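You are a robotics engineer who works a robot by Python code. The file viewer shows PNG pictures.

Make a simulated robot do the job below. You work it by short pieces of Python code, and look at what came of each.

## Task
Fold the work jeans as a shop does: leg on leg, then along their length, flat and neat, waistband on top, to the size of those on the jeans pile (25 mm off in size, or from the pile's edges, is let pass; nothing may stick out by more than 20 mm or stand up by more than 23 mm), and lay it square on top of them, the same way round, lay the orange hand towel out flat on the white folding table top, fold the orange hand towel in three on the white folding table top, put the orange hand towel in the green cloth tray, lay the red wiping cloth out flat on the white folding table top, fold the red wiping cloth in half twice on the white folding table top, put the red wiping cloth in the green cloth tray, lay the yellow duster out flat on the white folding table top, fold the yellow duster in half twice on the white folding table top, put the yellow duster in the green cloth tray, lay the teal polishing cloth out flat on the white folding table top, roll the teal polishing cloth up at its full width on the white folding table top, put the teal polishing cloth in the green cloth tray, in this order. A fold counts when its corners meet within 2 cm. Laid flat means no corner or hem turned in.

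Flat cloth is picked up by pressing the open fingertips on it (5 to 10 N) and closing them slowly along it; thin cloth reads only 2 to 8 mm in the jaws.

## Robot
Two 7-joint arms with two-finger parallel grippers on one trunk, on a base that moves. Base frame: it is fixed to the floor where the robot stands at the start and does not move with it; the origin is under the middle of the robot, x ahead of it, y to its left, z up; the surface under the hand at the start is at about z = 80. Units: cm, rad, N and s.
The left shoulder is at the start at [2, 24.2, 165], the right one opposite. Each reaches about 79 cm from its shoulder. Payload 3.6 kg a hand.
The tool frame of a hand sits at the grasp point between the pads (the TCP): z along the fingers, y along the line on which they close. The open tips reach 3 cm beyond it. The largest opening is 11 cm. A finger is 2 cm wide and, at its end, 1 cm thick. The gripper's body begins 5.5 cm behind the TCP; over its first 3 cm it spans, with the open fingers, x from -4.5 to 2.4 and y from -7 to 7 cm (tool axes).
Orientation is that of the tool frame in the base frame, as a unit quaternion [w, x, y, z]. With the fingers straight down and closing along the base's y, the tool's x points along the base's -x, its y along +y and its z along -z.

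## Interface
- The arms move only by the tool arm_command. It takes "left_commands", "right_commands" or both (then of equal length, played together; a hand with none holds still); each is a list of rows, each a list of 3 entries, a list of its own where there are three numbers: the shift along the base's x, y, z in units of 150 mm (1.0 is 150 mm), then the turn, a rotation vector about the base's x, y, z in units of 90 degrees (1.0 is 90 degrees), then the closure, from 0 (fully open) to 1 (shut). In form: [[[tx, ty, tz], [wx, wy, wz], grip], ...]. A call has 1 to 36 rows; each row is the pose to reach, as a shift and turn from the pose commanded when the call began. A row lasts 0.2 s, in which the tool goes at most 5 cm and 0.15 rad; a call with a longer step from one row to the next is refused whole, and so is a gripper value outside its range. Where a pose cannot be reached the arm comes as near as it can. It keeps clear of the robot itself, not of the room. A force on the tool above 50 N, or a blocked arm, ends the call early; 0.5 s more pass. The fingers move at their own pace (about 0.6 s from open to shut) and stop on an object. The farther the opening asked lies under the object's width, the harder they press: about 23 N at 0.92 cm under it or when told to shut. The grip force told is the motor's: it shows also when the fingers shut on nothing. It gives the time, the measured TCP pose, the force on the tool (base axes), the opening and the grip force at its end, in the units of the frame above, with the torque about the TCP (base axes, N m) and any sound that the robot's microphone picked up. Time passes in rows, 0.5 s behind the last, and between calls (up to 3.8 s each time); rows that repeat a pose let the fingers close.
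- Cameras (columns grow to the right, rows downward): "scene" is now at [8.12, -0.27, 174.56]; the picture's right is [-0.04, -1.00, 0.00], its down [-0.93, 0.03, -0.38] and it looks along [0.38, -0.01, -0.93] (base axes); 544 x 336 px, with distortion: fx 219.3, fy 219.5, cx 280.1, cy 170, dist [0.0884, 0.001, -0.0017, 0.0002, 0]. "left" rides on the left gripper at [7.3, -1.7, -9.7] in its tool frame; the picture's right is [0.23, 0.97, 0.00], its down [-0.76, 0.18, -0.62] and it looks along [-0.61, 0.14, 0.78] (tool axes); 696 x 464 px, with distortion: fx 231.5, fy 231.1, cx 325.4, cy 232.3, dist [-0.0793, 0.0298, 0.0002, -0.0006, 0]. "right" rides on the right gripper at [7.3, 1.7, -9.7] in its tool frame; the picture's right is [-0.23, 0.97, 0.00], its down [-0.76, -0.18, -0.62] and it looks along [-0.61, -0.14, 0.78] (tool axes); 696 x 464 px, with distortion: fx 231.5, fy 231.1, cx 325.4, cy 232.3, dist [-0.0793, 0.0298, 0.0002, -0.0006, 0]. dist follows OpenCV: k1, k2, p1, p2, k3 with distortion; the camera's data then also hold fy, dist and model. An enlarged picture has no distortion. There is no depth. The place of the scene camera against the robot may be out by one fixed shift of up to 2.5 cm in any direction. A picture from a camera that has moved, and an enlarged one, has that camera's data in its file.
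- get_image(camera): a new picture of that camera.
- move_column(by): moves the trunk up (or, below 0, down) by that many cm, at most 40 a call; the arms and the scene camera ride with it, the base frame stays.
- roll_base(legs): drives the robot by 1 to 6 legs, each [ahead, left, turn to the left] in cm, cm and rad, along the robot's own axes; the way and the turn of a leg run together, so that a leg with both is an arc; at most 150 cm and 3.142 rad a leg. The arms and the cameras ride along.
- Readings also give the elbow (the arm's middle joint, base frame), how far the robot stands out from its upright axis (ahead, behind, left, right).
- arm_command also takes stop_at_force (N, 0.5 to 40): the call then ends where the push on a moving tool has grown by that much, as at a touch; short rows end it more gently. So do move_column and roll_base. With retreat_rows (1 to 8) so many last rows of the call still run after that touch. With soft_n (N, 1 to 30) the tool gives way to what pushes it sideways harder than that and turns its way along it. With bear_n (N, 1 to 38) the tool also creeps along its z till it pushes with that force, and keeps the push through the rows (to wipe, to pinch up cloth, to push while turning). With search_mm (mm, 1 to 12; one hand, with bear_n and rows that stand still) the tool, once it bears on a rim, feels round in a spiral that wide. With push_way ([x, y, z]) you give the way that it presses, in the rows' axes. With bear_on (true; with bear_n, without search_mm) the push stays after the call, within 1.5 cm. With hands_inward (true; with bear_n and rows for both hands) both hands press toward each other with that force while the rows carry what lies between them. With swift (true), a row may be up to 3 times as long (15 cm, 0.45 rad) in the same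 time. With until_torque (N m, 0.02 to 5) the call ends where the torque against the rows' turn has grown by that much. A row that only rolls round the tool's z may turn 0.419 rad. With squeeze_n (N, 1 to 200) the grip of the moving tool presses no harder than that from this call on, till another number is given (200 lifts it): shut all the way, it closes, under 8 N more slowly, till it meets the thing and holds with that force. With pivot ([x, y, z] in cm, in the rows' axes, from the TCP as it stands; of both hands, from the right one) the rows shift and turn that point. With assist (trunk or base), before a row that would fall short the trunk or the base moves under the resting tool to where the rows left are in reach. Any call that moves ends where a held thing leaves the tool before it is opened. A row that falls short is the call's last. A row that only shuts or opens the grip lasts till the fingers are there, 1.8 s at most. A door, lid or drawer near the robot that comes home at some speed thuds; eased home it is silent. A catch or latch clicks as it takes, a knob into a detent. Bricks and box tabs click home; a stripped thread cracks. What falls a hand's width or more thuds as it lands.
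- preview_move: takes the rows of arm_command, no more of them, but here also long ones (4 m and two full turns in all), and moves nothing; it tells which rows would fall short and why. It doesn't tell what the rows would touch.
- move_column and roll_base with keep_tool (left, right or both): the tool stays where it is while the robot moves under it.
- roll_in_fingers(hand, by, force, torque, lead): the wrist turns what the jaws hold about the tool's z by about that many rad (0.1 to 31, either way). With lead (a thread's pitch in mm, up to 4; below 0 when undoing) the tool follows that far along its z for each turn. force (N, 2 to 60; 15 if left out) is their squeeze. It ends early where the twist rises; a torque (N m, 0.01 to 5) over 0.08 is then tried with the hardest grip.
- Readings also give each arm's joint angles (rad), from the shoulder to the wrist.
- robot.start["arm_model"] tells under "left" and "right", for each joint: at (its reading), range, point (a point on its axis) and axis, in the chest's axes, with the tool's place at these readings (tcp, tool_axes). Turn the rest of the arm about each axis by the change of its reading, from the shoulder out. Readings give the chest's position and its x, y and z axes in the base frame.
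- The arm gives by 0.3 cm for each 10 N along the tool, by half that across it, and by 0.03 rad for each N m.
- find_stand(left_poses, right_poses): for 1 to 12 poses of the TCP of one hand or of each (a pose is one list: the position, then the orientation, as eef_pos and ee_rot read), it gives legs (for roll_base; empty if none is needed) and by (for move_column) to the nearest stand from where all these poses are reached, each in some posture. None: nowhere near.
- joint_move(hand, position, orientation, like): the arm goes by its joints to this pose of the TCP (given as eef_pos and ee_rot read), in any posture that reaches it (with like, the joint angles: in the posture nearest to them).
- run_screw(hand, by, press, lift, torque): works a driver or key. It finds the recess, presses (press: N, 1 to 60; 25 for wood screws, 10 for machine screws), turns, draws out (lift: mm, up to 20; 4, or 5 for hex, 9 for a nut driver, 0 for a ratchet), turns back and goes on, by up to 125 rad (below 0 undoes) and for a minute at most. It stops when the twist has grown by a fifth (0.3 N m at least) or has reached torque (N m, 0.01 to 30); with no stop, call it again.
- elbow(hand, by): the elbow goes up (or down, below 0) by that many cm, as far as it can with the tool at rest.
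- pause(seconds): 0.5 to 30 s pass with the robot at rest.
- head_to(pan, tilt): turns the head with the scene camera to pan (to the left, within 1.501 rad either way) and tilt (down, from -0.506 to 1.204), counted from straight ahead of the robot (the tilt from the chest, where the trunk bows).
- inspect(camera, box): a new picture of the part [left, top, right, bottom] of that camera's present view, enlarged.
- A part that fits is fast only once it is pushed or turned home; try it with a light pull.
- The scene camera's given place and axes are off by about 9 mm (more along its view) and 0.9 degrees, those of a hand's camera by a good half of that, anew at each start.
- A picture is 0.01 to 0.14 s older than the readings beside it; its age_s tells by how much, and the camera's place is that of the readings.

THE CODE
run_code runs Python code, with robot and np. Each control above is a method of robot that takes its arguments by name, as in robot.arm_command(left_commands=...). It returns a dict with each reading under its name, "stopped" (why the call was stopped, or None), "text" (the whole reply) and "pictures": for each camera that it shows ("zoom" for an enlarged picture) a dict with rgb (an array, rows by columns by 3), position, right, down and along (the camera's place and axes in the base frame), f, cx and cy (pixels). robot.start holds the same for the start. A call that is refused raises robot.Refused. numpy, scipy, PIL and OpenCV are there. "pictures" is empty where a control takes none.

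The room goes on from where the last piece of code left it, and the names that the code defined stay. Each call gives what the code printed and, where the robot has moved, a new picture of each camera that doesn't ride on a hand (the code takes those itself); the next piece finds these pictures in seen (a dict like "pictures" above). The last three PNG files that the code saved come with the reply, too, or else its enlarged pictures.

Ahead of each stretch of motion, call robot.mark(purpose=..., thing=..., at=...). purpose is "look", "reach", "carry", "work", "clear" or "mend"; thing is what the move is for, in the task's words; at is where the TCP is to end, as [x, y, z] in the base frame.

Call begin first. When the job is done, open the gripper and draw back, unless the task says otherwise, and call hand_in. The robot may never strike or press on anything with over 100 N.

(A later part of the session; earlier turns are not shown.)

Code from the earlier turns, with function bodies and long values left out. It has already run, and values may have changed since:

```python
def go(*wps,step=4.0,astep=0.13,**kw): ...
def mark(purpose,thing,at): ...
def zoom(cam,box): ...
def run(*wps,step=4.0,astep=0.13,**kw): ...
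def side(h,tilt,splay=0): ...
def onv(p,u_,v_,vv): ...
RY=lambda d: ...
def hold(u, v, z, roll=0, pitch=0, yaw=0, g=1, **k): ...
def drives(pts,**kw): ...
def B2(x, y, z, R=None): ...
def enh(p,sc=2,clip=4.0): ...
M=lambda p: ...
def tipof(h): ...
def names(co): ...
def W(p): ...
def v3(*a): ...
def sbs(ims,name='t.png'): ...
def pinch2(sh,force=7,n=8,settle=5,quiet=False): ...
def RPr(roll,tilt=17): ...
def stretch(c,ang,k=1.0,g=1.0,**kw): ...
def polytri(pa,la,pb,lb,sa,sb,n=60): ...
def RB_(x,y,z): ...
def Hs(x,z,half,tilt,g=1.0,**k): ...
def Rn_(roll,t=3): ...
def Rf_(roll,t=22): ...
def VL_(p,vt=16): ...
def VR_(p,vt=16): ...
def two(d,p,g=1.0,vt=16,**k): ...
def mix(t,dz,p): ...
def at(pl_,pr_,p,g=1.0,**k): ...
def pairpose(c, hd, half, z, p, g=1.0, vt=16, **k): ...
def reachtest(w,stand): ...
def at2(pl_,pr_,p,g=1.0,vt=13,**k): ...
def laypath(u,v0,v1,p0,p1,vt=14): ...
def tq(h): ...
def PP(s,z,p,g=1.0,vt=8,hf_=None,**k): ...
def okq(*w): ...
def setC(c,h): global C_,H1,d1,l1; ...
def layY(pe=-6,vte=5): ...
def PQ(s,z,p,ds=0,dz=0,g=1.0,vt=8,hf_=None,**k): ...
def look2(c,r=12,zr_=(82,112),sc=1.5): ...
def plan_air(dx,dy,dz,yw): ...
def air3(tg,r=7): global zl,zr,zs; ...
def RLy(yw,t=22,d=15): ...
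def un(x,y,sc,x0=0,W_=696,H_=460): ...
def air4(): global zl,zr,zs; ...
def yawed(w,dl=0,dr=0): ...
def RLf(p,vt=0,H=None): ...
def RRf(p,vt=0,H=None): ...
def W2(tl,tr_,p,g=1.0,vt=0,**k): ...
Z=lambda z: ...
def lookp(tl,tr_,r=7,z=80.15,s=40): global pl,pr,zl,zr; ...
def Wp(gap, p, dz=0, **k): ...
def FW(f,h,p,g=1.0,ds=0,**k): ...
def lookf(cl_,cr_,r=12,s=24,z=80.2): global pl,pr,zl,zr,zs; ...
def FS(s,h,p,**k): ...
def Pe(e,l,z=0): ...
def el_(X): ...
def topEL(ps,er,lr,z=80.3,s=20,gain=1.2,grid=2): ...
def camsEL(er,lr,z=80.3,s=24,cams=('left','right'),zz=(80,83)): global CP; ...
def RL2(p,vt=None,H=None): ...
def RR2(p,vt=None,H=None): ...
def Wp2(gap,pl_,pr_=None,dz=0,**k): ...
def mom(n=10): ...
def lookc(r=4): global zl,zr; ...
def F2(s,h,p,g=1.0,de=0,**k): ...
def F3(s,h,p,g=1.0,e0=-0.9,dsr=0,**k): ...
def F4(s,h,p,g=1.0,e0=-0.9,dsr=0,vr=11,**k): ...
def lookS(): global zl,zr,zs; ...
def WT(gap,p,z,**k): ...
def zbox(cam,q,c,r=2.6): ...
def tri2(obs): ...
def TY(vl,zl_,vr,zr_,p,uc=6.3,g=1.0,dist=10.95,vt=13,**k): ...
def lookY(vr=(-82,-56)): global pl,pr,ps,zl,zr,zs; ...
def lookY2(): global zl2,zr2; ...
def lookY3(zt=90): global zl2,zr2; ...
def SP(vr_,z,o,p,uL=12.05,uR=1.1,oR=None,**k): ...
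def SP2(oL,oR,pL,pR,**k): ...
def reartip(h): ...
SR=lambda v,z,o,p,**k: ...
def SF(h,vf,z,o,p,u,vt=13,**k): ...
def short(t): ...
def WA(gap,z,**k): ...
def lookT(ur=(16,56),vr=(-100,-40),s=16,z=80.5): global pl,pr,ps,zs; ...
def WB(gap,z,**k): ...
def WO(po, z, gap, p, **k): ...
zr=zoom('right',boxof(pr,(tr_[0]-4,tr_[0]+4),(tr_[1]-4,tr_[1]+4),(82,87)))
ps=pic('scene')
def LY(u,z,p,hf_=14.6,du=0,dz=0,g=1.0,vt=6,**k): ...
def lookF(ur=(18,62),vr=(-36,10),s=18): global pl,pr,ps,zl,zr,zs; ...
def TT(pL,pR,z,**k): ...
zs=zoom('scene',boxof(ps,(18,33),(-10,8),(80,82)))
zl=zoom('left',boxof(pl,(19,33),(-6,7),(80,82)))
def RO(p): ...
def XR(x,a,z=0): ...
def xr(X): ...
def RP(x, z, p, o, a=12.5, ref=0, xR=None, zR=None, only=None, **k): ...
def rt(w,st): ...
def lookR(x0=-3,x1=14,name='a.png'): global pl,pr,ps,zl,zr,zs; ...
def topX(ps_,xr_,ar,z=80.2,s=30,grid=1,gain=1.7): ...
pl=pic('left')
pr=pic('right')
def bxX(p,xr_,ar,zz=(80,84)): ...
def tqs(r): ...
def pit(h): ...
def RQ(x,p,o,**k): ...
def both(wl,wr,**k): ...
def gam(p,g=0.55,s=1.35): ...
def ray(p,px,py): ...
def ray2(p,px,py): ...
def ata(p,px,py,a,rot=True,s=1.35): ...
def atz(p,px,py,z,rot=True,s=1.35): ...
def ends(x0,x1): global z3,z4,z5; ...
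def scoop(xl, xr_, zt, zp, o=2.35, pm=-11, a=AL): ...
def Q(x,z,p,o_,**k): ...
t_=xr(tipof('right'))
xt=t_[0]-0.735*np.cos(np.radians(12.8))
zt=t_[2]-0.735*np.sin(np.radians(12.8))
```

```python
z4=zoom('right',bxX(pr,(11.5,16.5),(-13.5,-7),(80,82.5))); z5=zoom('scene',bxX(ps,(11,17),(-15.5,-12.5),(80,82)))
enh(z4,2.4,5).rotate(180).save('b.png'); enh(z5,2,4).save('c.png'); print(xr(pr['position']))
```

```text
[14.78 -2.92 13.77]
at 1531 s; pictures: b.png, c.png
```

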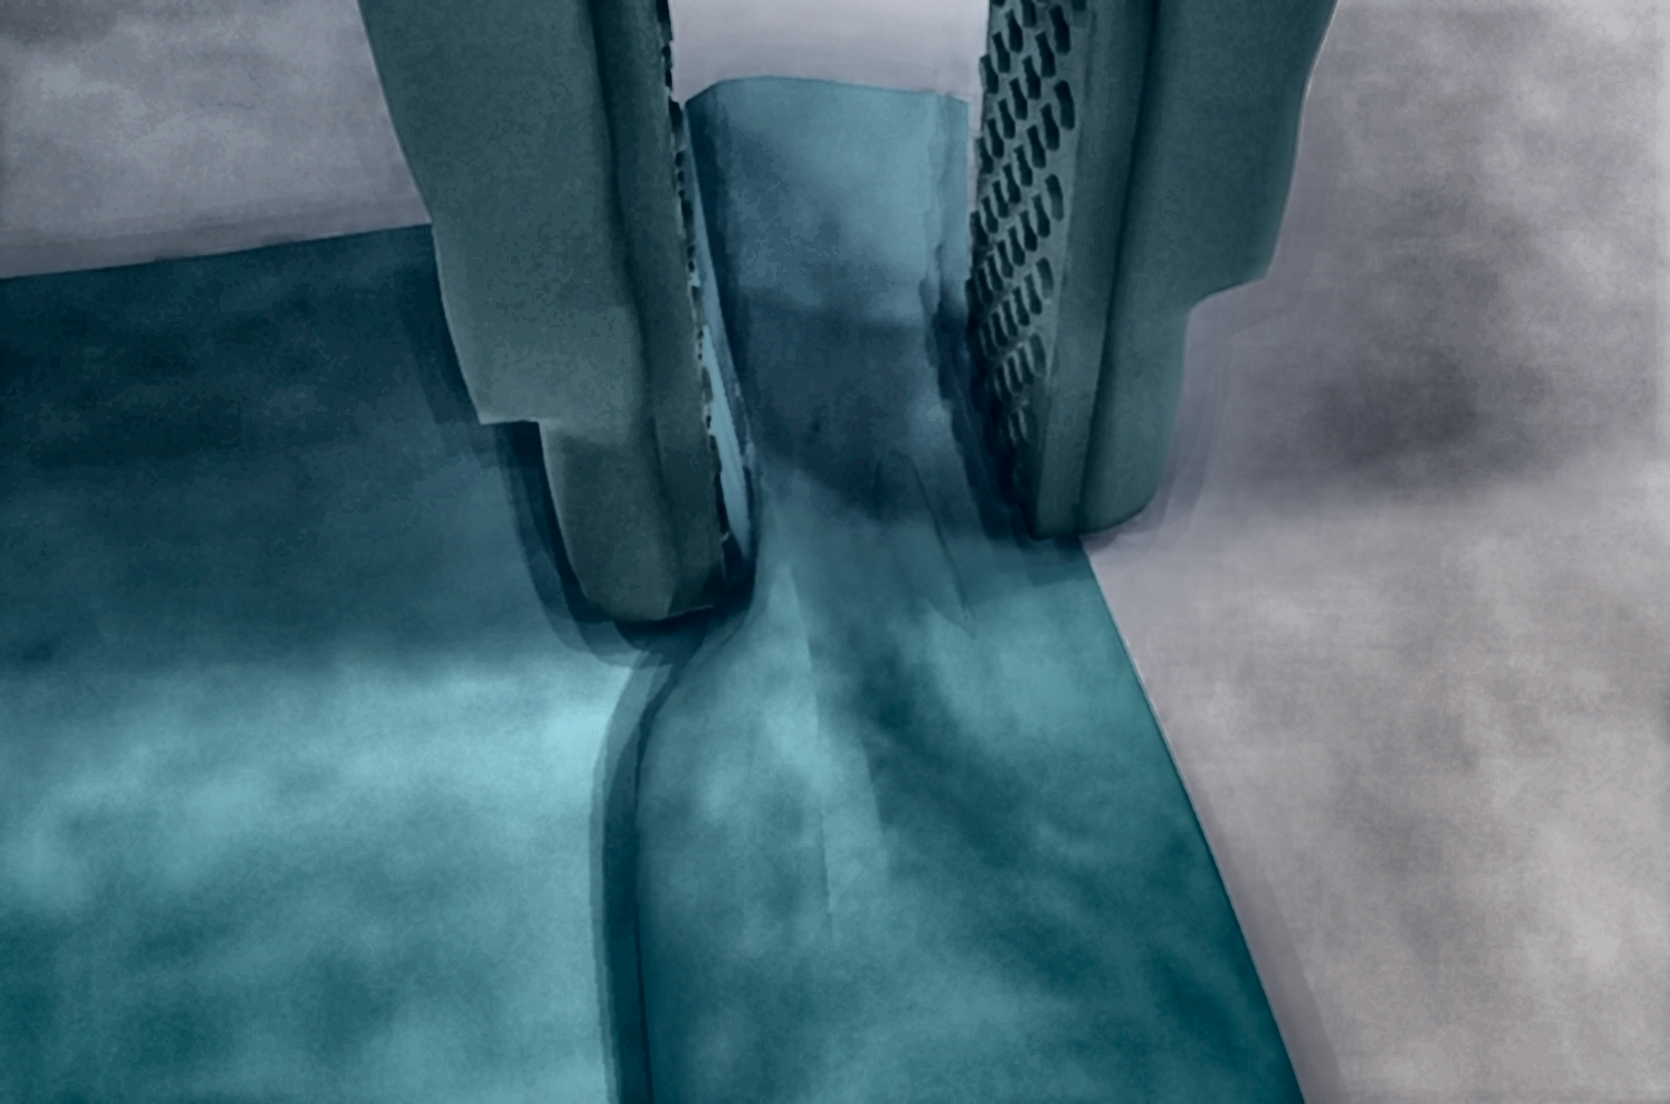

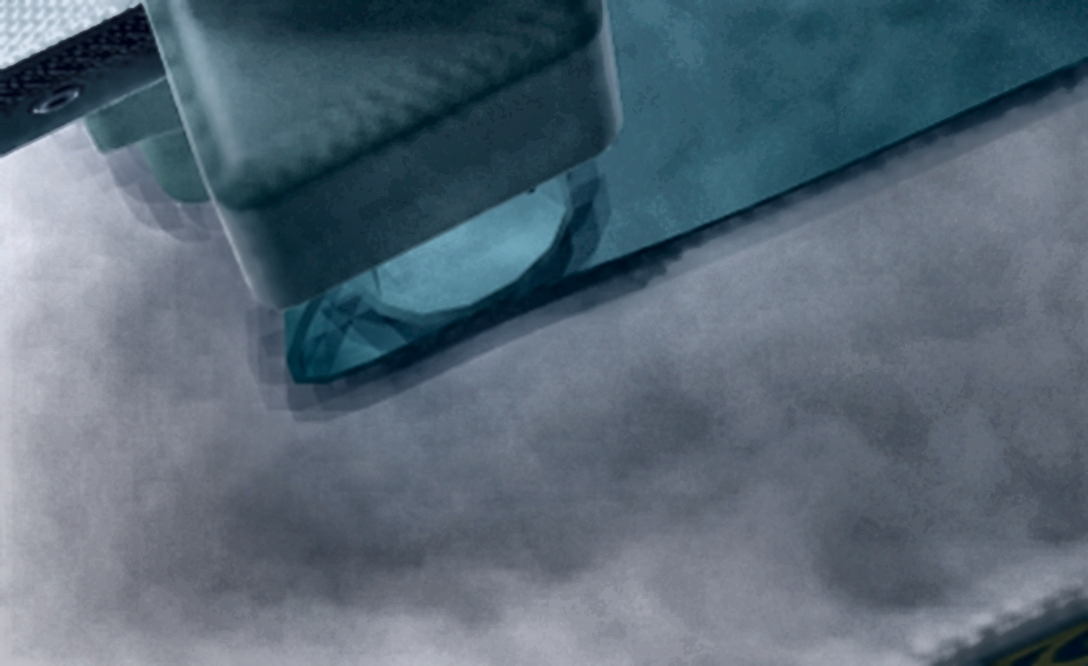

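```python
AR=(11.5,-10.75)
r=go(Q(12.45,0.33,-1,1.4,ref=-1,n=3),Q(13.0,0.36,-1,0,n=3),Q(13.0,0.36,-1,0,n=2),squeeze_n=9)
print(xr(tipof('right')),pit('right'),tq('right'))
lookR(10,18)
```

```text
> stops so far: 1
left p [47.8 -6.1 84.3] z [-0.01  0.07 -1.  ] y [ 0.07 -0.99 -0.07] F [-0.8 -0.1  1.9] open 0.26 gf 12.4 q [ 1.49  0.52 -1.57  1.59 -2.38  1.83  0.93] elb [ 41.  21. 107.]
right p [25.6 -7.3 83.5] z [-0.   -0.02 -1.  ] y [ 0.07 -1.    0.02] F [-0.5 -0.5  2. ] open 1.42 gf 7.4 q [ 1.67 -0.04 -1.92  1.92 -2.22  1.54  1.12] elb [ 25. -34. 112.]
base [-5.4 -1.6] -0.346 chest [  0.9  -4.2 115.2] stands [60.1, 29.8, 43.4, 30.1] t 1533.4 stopped None
[ 12.88 -10.73   0.51] -1.09 [-0.01511298  0.01648022  0.03      ]
at 1533 s; pictures: scene, b.png, c.png
```

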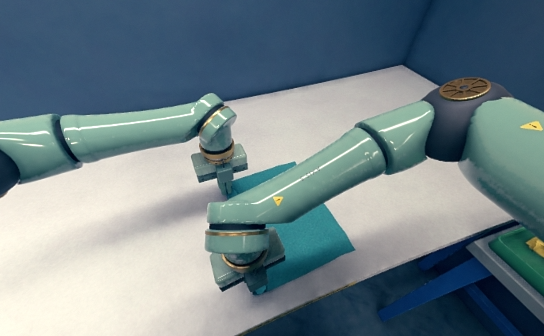

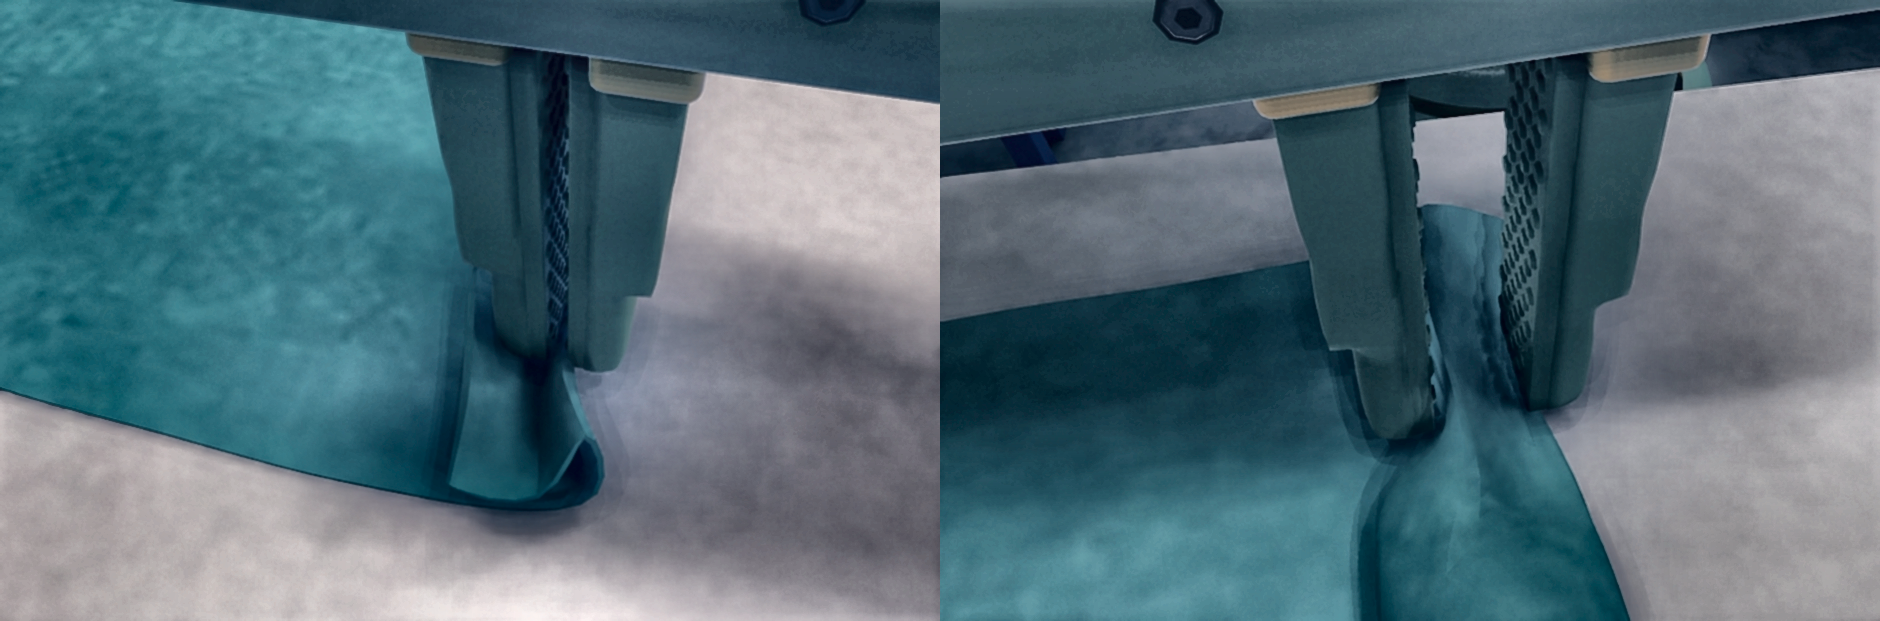

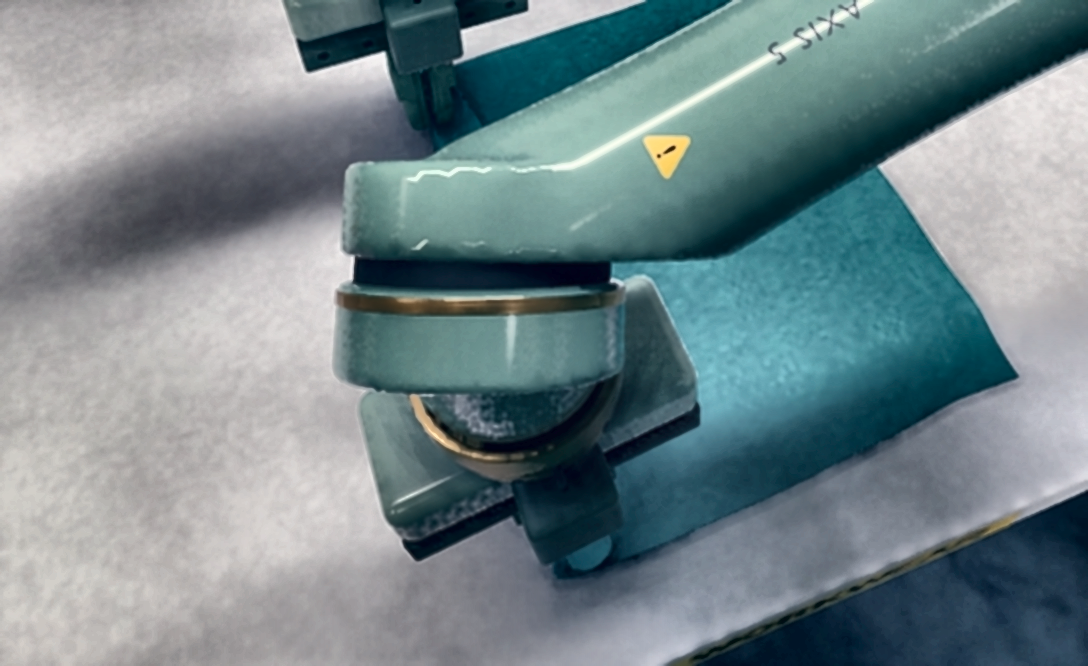

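```python
mark('work','teal polishing cloth',XR(19.3,11.5,83.8))
AL=(11.45,-10.7)
run(RP(13.5,2.3,14,0,a=AL,xR=13.3,zR=1.2,n=2),RP(15.0,2.9,29,0,a=AL,xR=14.3,zR=1.8,n=3),RP(16.5,2.55,41,0,a=AL,xR=15.3,zR=1.8,n=2),RP(17.3,1.7,46,0,a=AL,xR=15.9,zR=1.6,n=2))
print(xr(tipof('left')),xr(tipof('right')))
lookR(12,21)
topX([ps,zs],(9,25),(-17,17),z=81,s=26).save('a.png')
```

```text
> stops so far: 1
left p [ 48.2 -12.2  83.9] z [-0.05  0.71 -0.7 ] y [ 0.05 -0.7  -0.71] F [-0.1  0.1  4.7] open 0.23 gf 12.3 q [ 1.5  -0.4  -2.26  0.22 -2.38  2.45  0.09] elb [ 31.  -5. 106.]
right p [ 25.8 -12.5  83.5] z [-0.05  0.72 -0.7 ] y [ 0.05 -0.7  -0.72] F [ 0.7 -0.2  0. ] open 0.41 gf 8.2 q [ 1.27  0.61 -1.65  2.01 -1.78  0.91  0.54] elb [ 12. -50. 102.]
base [-5.4 -1.6] -0.346 chest [  0.8  -4.2 115.2] stands [65.6, 29.8, 31.2, 45.8] t 1536.3 stopped None
[17.2  11.5   1.79] [ 15.88 -10.79   1.37]
at 1536 s; pictures: scene, b.png, c.png, a.png
```

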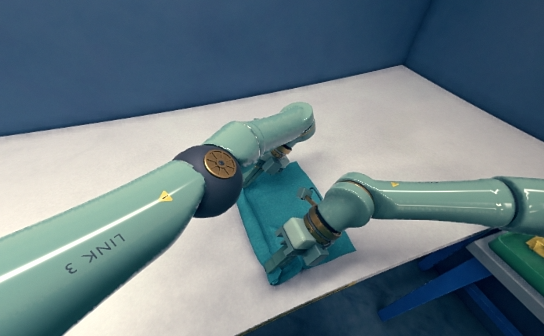

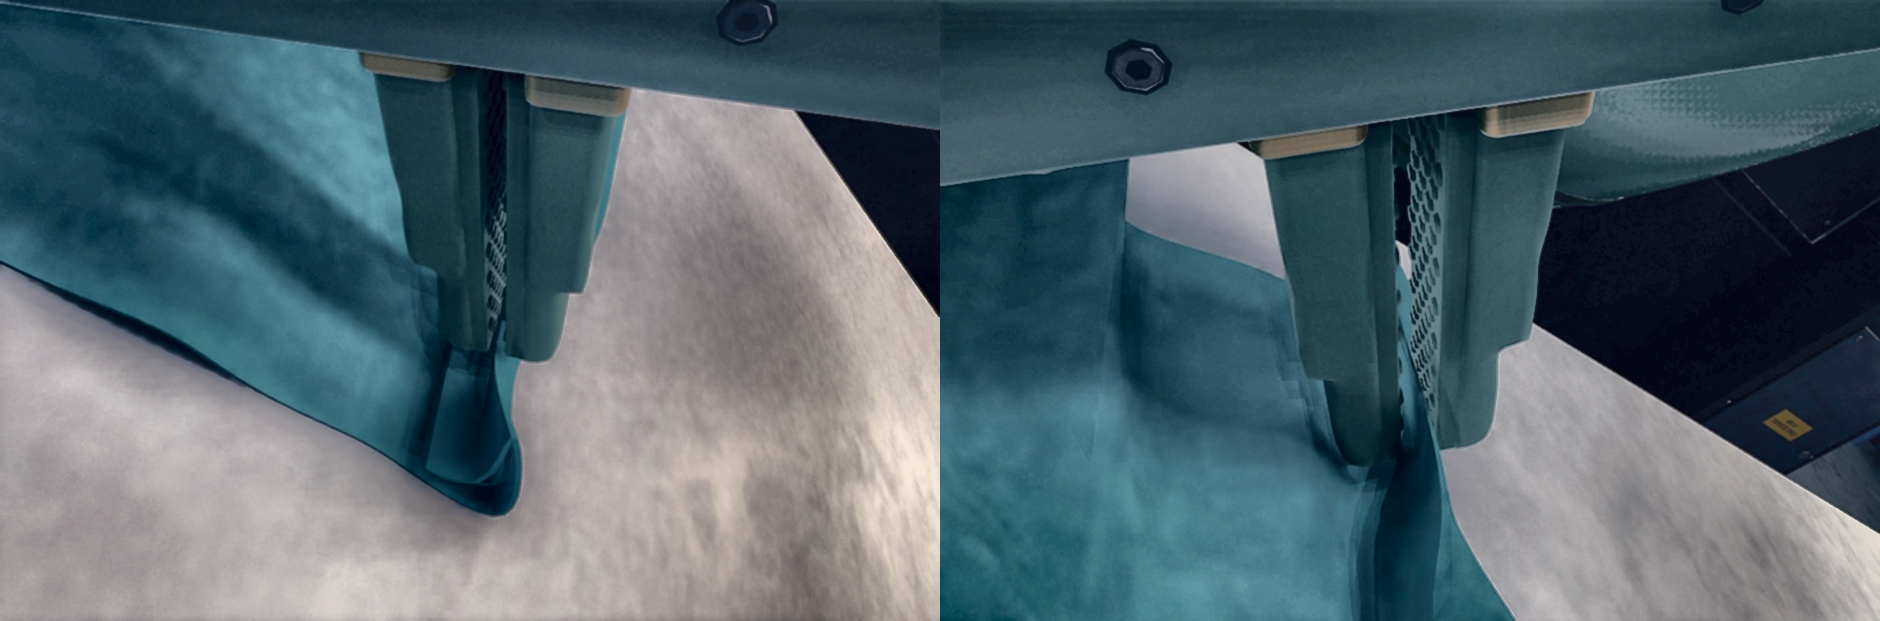

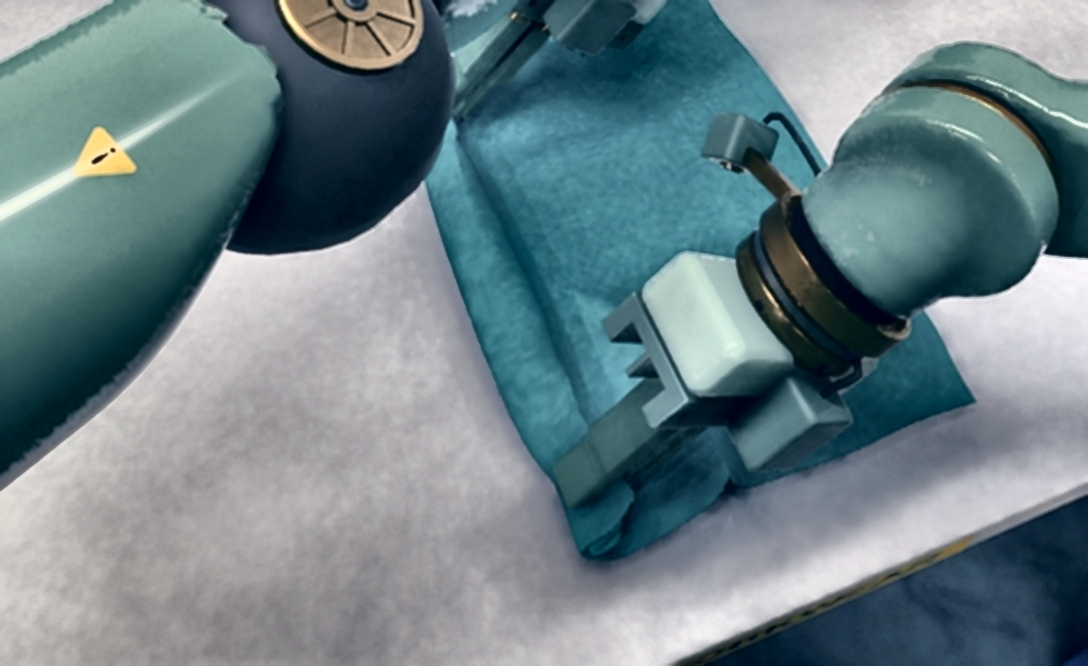

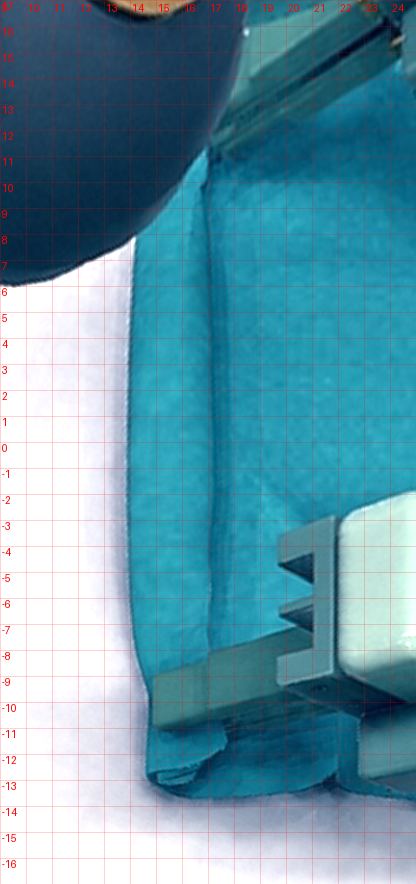

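```python
z4=zoom('right',bxX(pr,(13.5,19),(-13.5,-5),(80,83))); z5=zoom('scene',bxX(ps,(13,24),(-15,-8),(80,82))); z3=zoom('left',bxX(pl,(13.5,19),(11,15.5),(80,83)))
sbs([enh(z3,1.35,5).rotate(180),enh(z4,1.35,5).rotate(180)],'b.png'); enh(z5,2.4,4).save('c.png')
sbs([enh(pl,1.4,2).rotate(180),enh(pr,1.4,2).rotate(180)],'a.png')
print(xr(pl['position']),xr(pr['position']))
```

```text
[24.97 18.83 11.82] [26.81 -2.99  9.42]
at 1536 s; pictures: b.png, c.png, a.png
```

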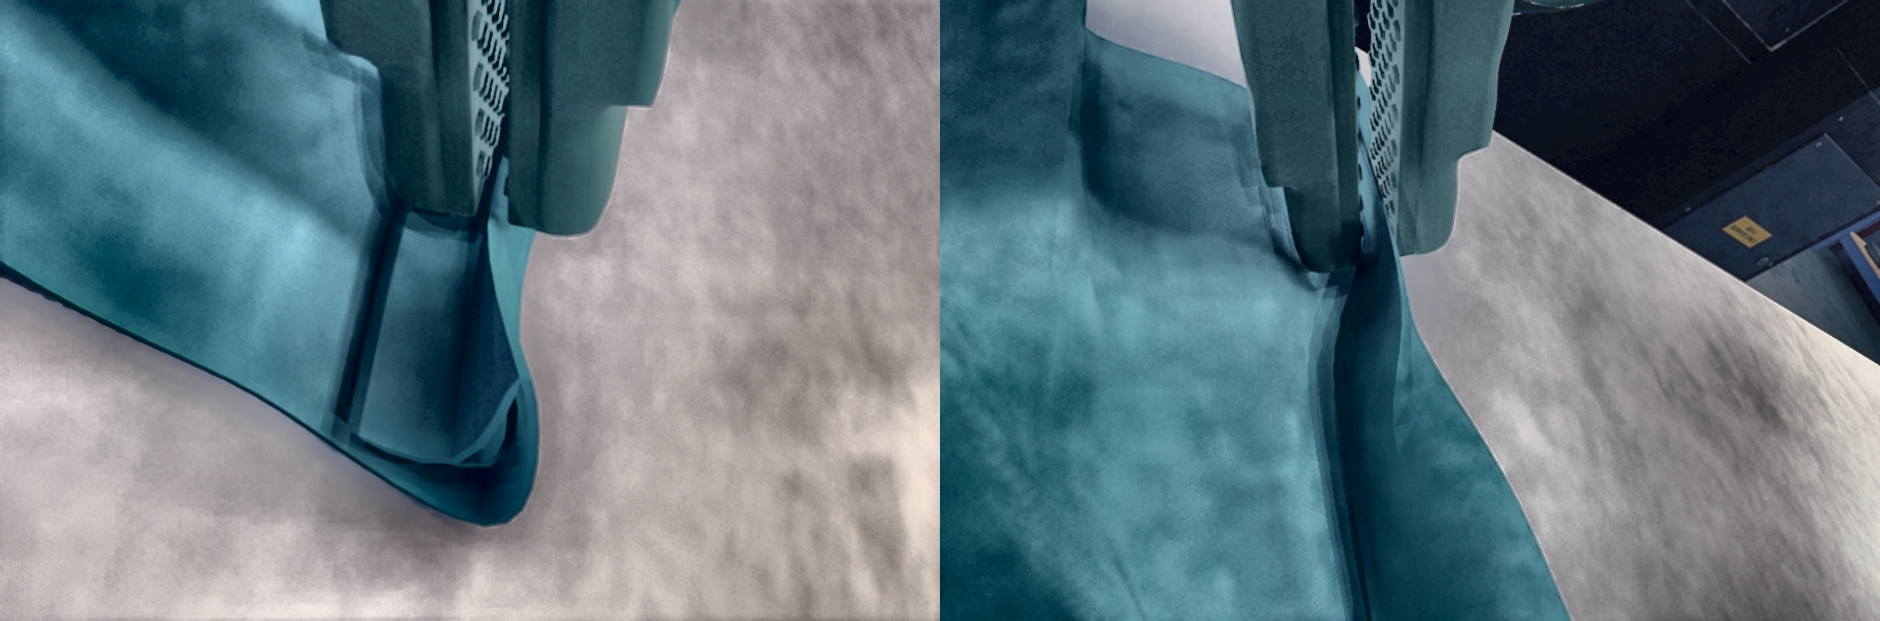

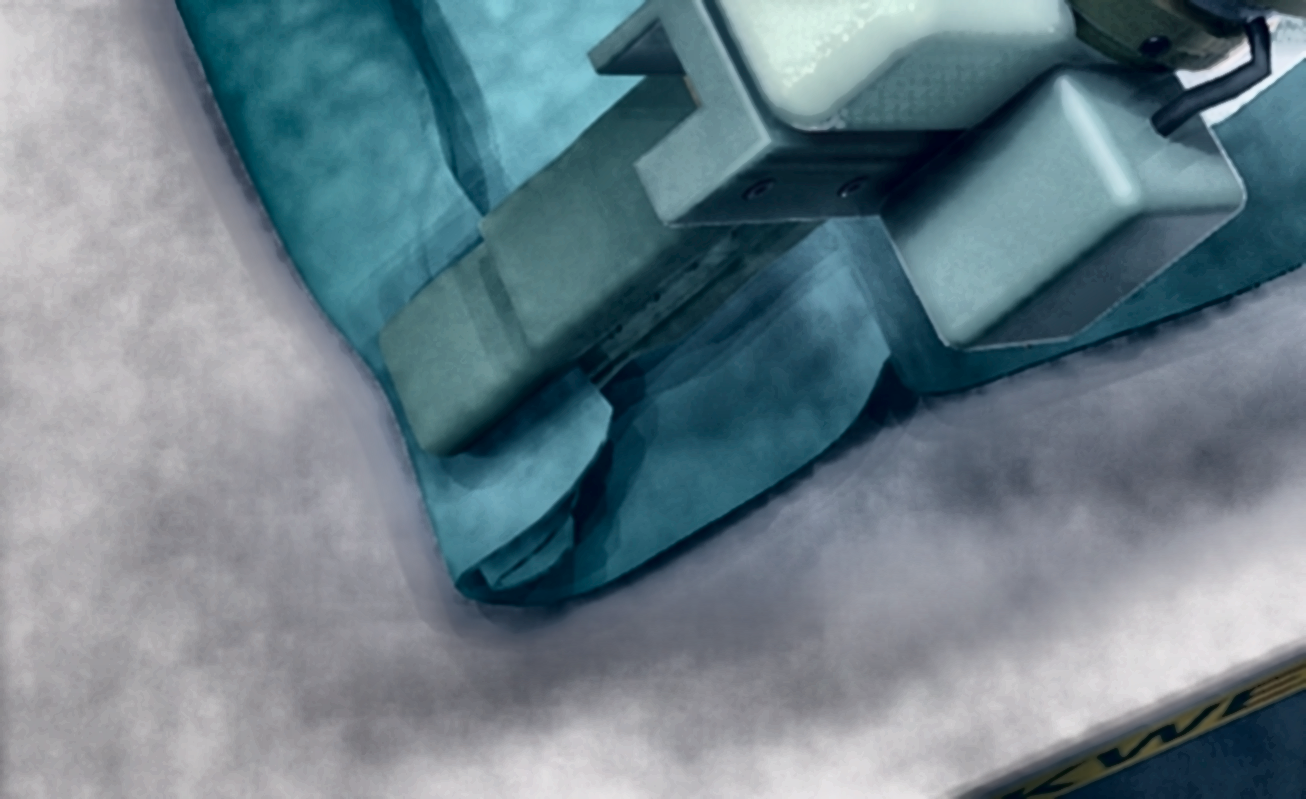

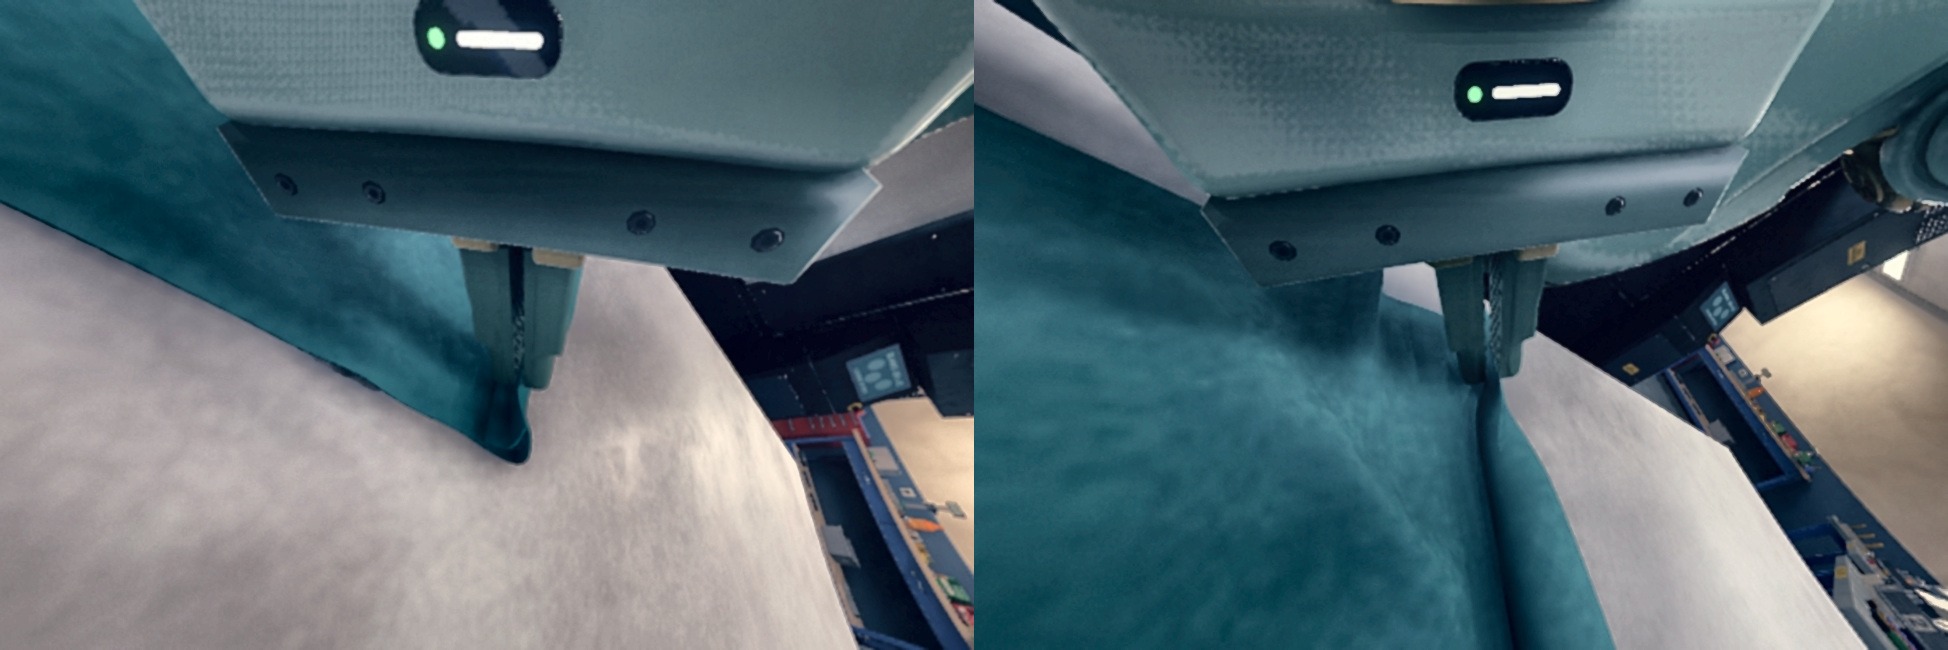

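```python
for nm,px,py in(('base',1363-940,600),('ridge',1438-940,600),('back',1563-940,615),('base2',1350-940,350),('ridge2',1400-940,350)):
    print(nm,[atz(z4,px,py,t).tolist() for t in(0.3,1.0,1.8,2.5)])
for nm,px,py in(('s4',355,440),('s5',462,458),('s6',520,378),('s7',538,440),('s8',495,525)):
    print(nm,[ata(z3,px,py,a).tolist() for a in(14.3,14.8,15.3)])
topX([pr],(10,30),(-16,0),z=80.3,s=40).save('b.png')
topX([ps],(10,38),(-17,17),z=80.2,s=24).save('c.png')
```

```text
base [[16.94, -5.0, 0.3], [17.7, -4.84, 1.0], [18.56, -4.67, 1.8], [19.32, -4.51, 2.5]]
ridge [[15.32, -4.91, 0.3], [16.2, -4.77, 1.0], [17.21, -4.6, 1.8], [18.09, -4.45, 2.5]]
back [[12.04, -4.51, 0.3], [13.18, -4.4, 1.0], [14.47, -4.26, 1.8], [15.6, -4.15, 2.5]]
base2 [[16.05, -8.84, 0.3], [16.88, -8.39, 1.0], [17.82, -7.88, 1.8], [18.65, -7.43, 2.5]]
ridge2 [[14.66, -9.05, 0.3], [15.59, -8.58, 1.0], [16.66, -8.05, 1.8], [17.59, -7.59, 2.5]]
s4 [[15.98, 14.3, -1.02], [16.97, 14.8, 0.4], [17.97, 15.3, 1.81]]
s5 [[15.2, 14.3, 0.13], [16.28, 14.8, 1.42], [17.36, 15.3, 2.71]]
s6 [[16.86, 14.3, 2.72], [17.75, 14.8, 3.72], [18.65, 15.3, 4.73]]
s7 [[15.46, 14.3, 1.66], [16.51, 14.8, 2.78], [17.56, 15.3, 3.9]]
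s8 [[13.08, 14.3, -1.4], [14.39, 14.8, 0.06], [15.7, 15.3, 1.52]]
at 1536 s; pictures: b.png, c.png
```

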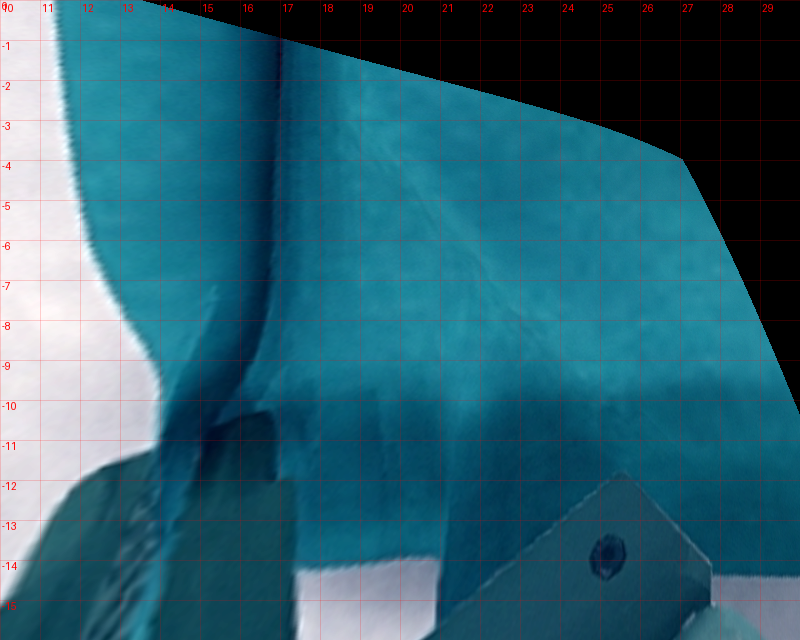

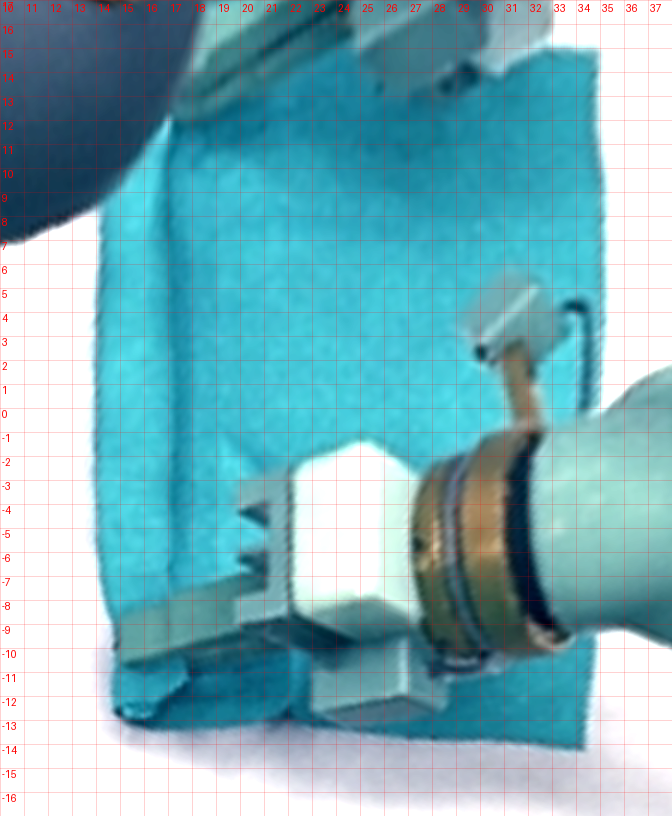

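```python
mark('mend','teal polishing cloth',XR(14.3,11.5,87.4))
AL=(11.5,-10.8)
def AP(x,z,p,dl=0.6,dr=2.2,**k):
    s,c=np.sin(np.radians(p)),np.cos(np.radians(p))
    return RP(x-dl*s,z-dl*c,p,0,a=AL,xR=x-dr*s,zR=z-dr*c,**k)
run(AP(17.0,4.0,44,n=2),AP(15.2,5.2,36,n=2),AP(13.4,5.2,27,n=2))
print(xr(tipof('left')),xr(tipof('right')))
lookR(9,18)
topX([ps],(8,38),(-17,17),z=80.2,s=24).save('a.png')
```

```text
> stops so far: 1
left p [47.8 -7.3 87.4] z [-0.03  0.45 -0.89] y [ 0.06 -0.89 -0.45] F [-0.9 -0.6  0.5] open 0.18 gf 11.7 q [ 1.7   0.23 -1.84  1.3  -2.35  2.18  0.74] elb [ 42.  11. 112.]
right p [25.6 -8.2 86. ] z [-0.04  0.45 -0.89] y [ 0.06 -0.89 -0.46] F [0.3 0.8 0.1] open 0.45 gf 7.7 q [ 1.51  0.34 -1.76  2.08 -2.1   1.17  1.  ] elb [ 19. -45. 107.]
base [-5.4 -1.6] -0.346 chest [  1.1  -4.3 115.2] stands [62.3, 29.8, 35.7, 37.8] t 1538.1 stopped None
[13.09 11.46  4.72] [ 12.37 -10.71   3.32]
at 1538 s; pictures: scene, b.png, c.png, a.png
```

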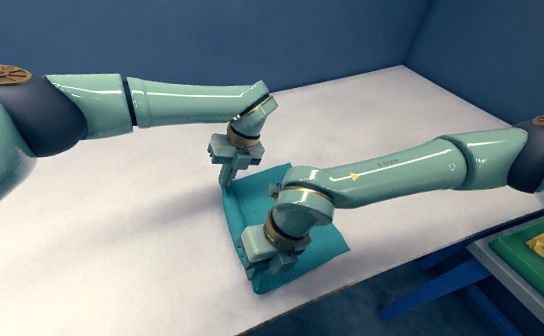

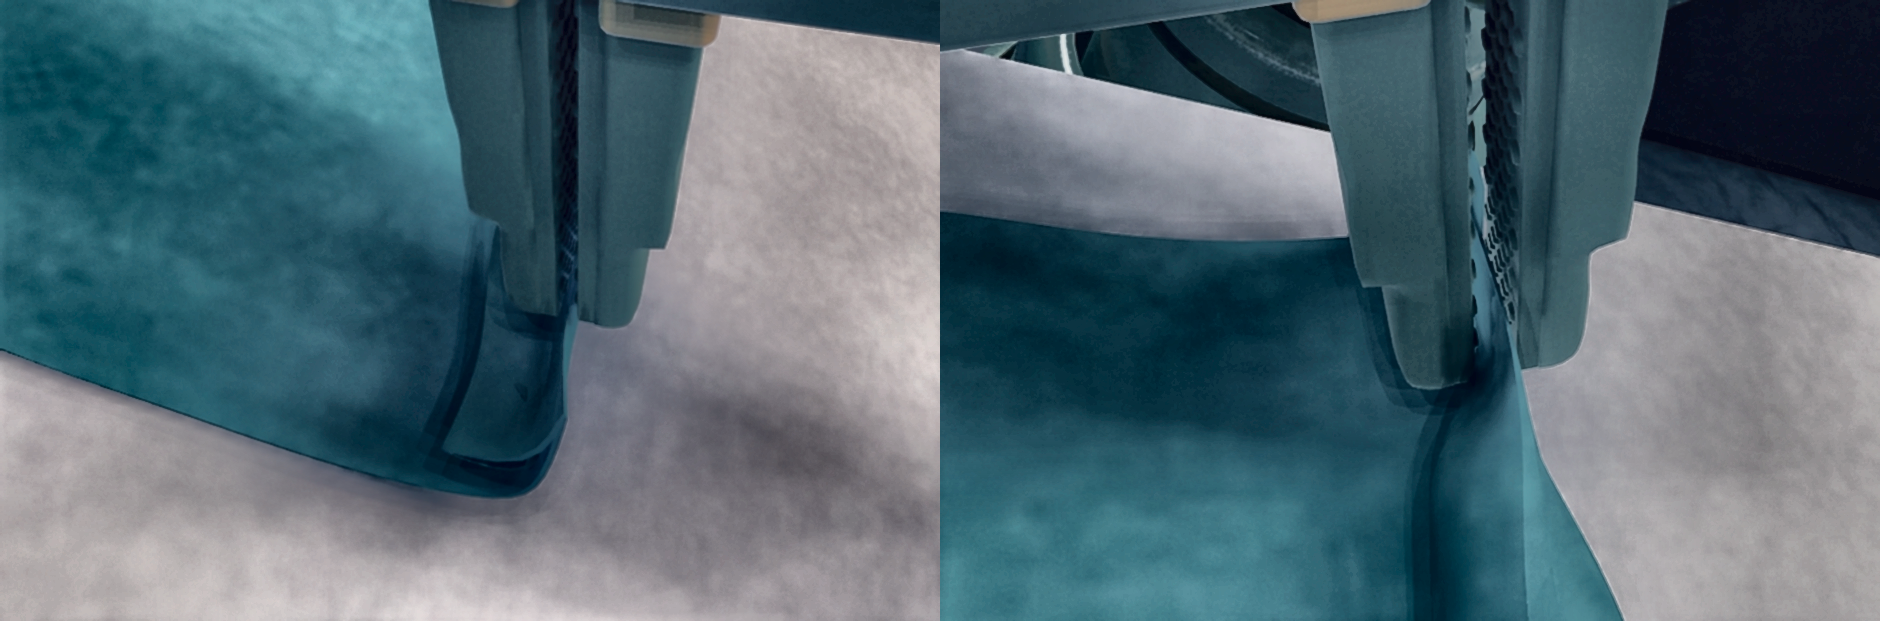

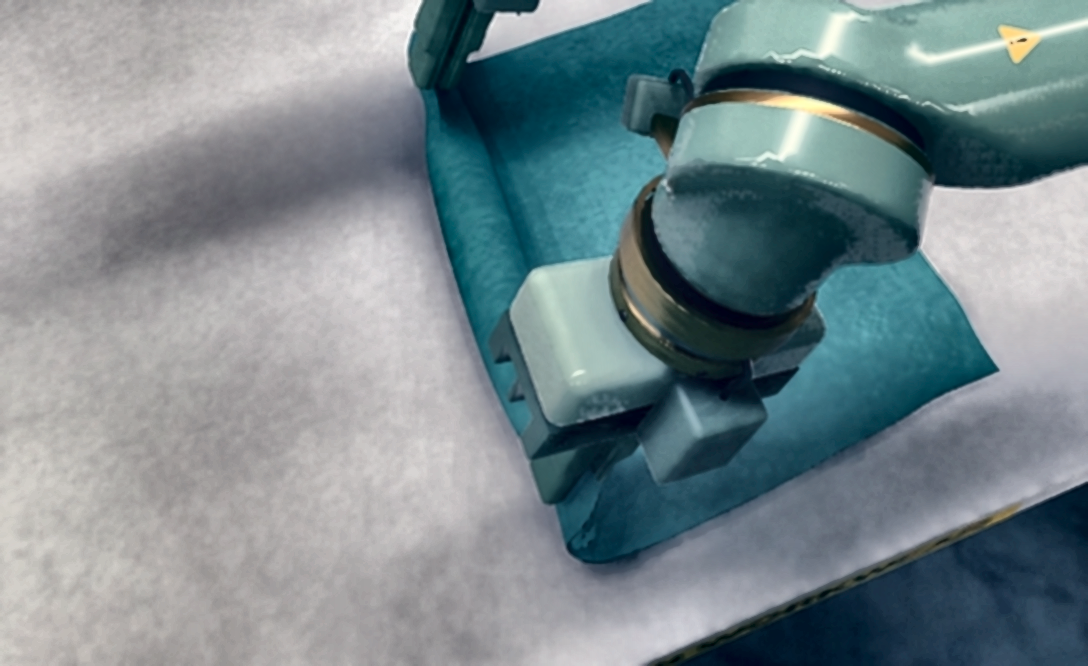

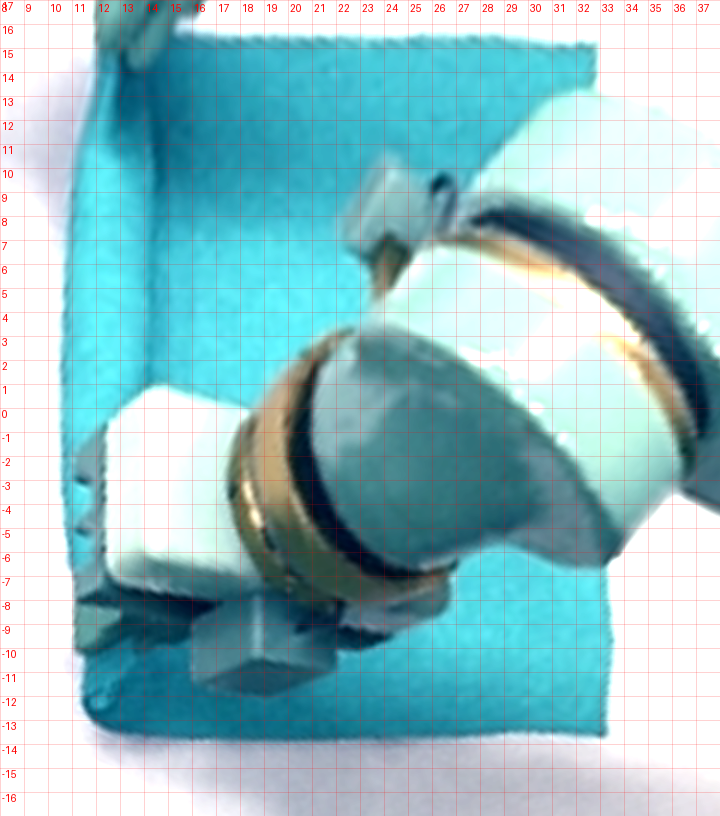

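```python
mark('work','teal polishing cloth',XR(17.6,11.5,84.2))
run(AP(12.4,4.7,30,n=1),AP(12.5,3.8,35,n=2),AP(14.3,3.5,42,n=2),AP(15.9,2.75,46,n=2))
print(xr(tipof('left')),xr(tipof('right')))
lookR(10,19)
topX([ps],(8,38),(-17,17),z=80.2,s=24).save('a.png')
```

```text
> stops so far: 1
left p [ 48.1 -10.5  84.4] z [-0.06  0.71 -0.7 ] y [ 0.06 -0.7  -0.71] F [0.7 1.5 1.4] open 0.23 gf 11.5 q [ 1.61 -0.24 -2.2   0.6  -2.32  2.4   0.32] elb [ 35.  -1. 109.]
right p [ 25.4 -11.1  83.1] z [-0.05  0.71 -0.7 ] y [ 0.05 -0.7  -0.72] F [-0.2  0.7  0. ] open 0.48 gf 7.6 q [ 1.28  0.57 -1.67  2.01 -1.81  0.89  0.59] elb [ 13. -50. 102.]
base [-5.4 -1.6] -0.346 chest [  1.   -4.1 115.3] stands [65.0, 29.8, 30.6, 44.7] t 1540.1 stopped None
[15.54 11.5   2.26] [ 14.42 -11.09   0.99]
at 1540 s; pictures: scene, b.png, c.png, a.png
```

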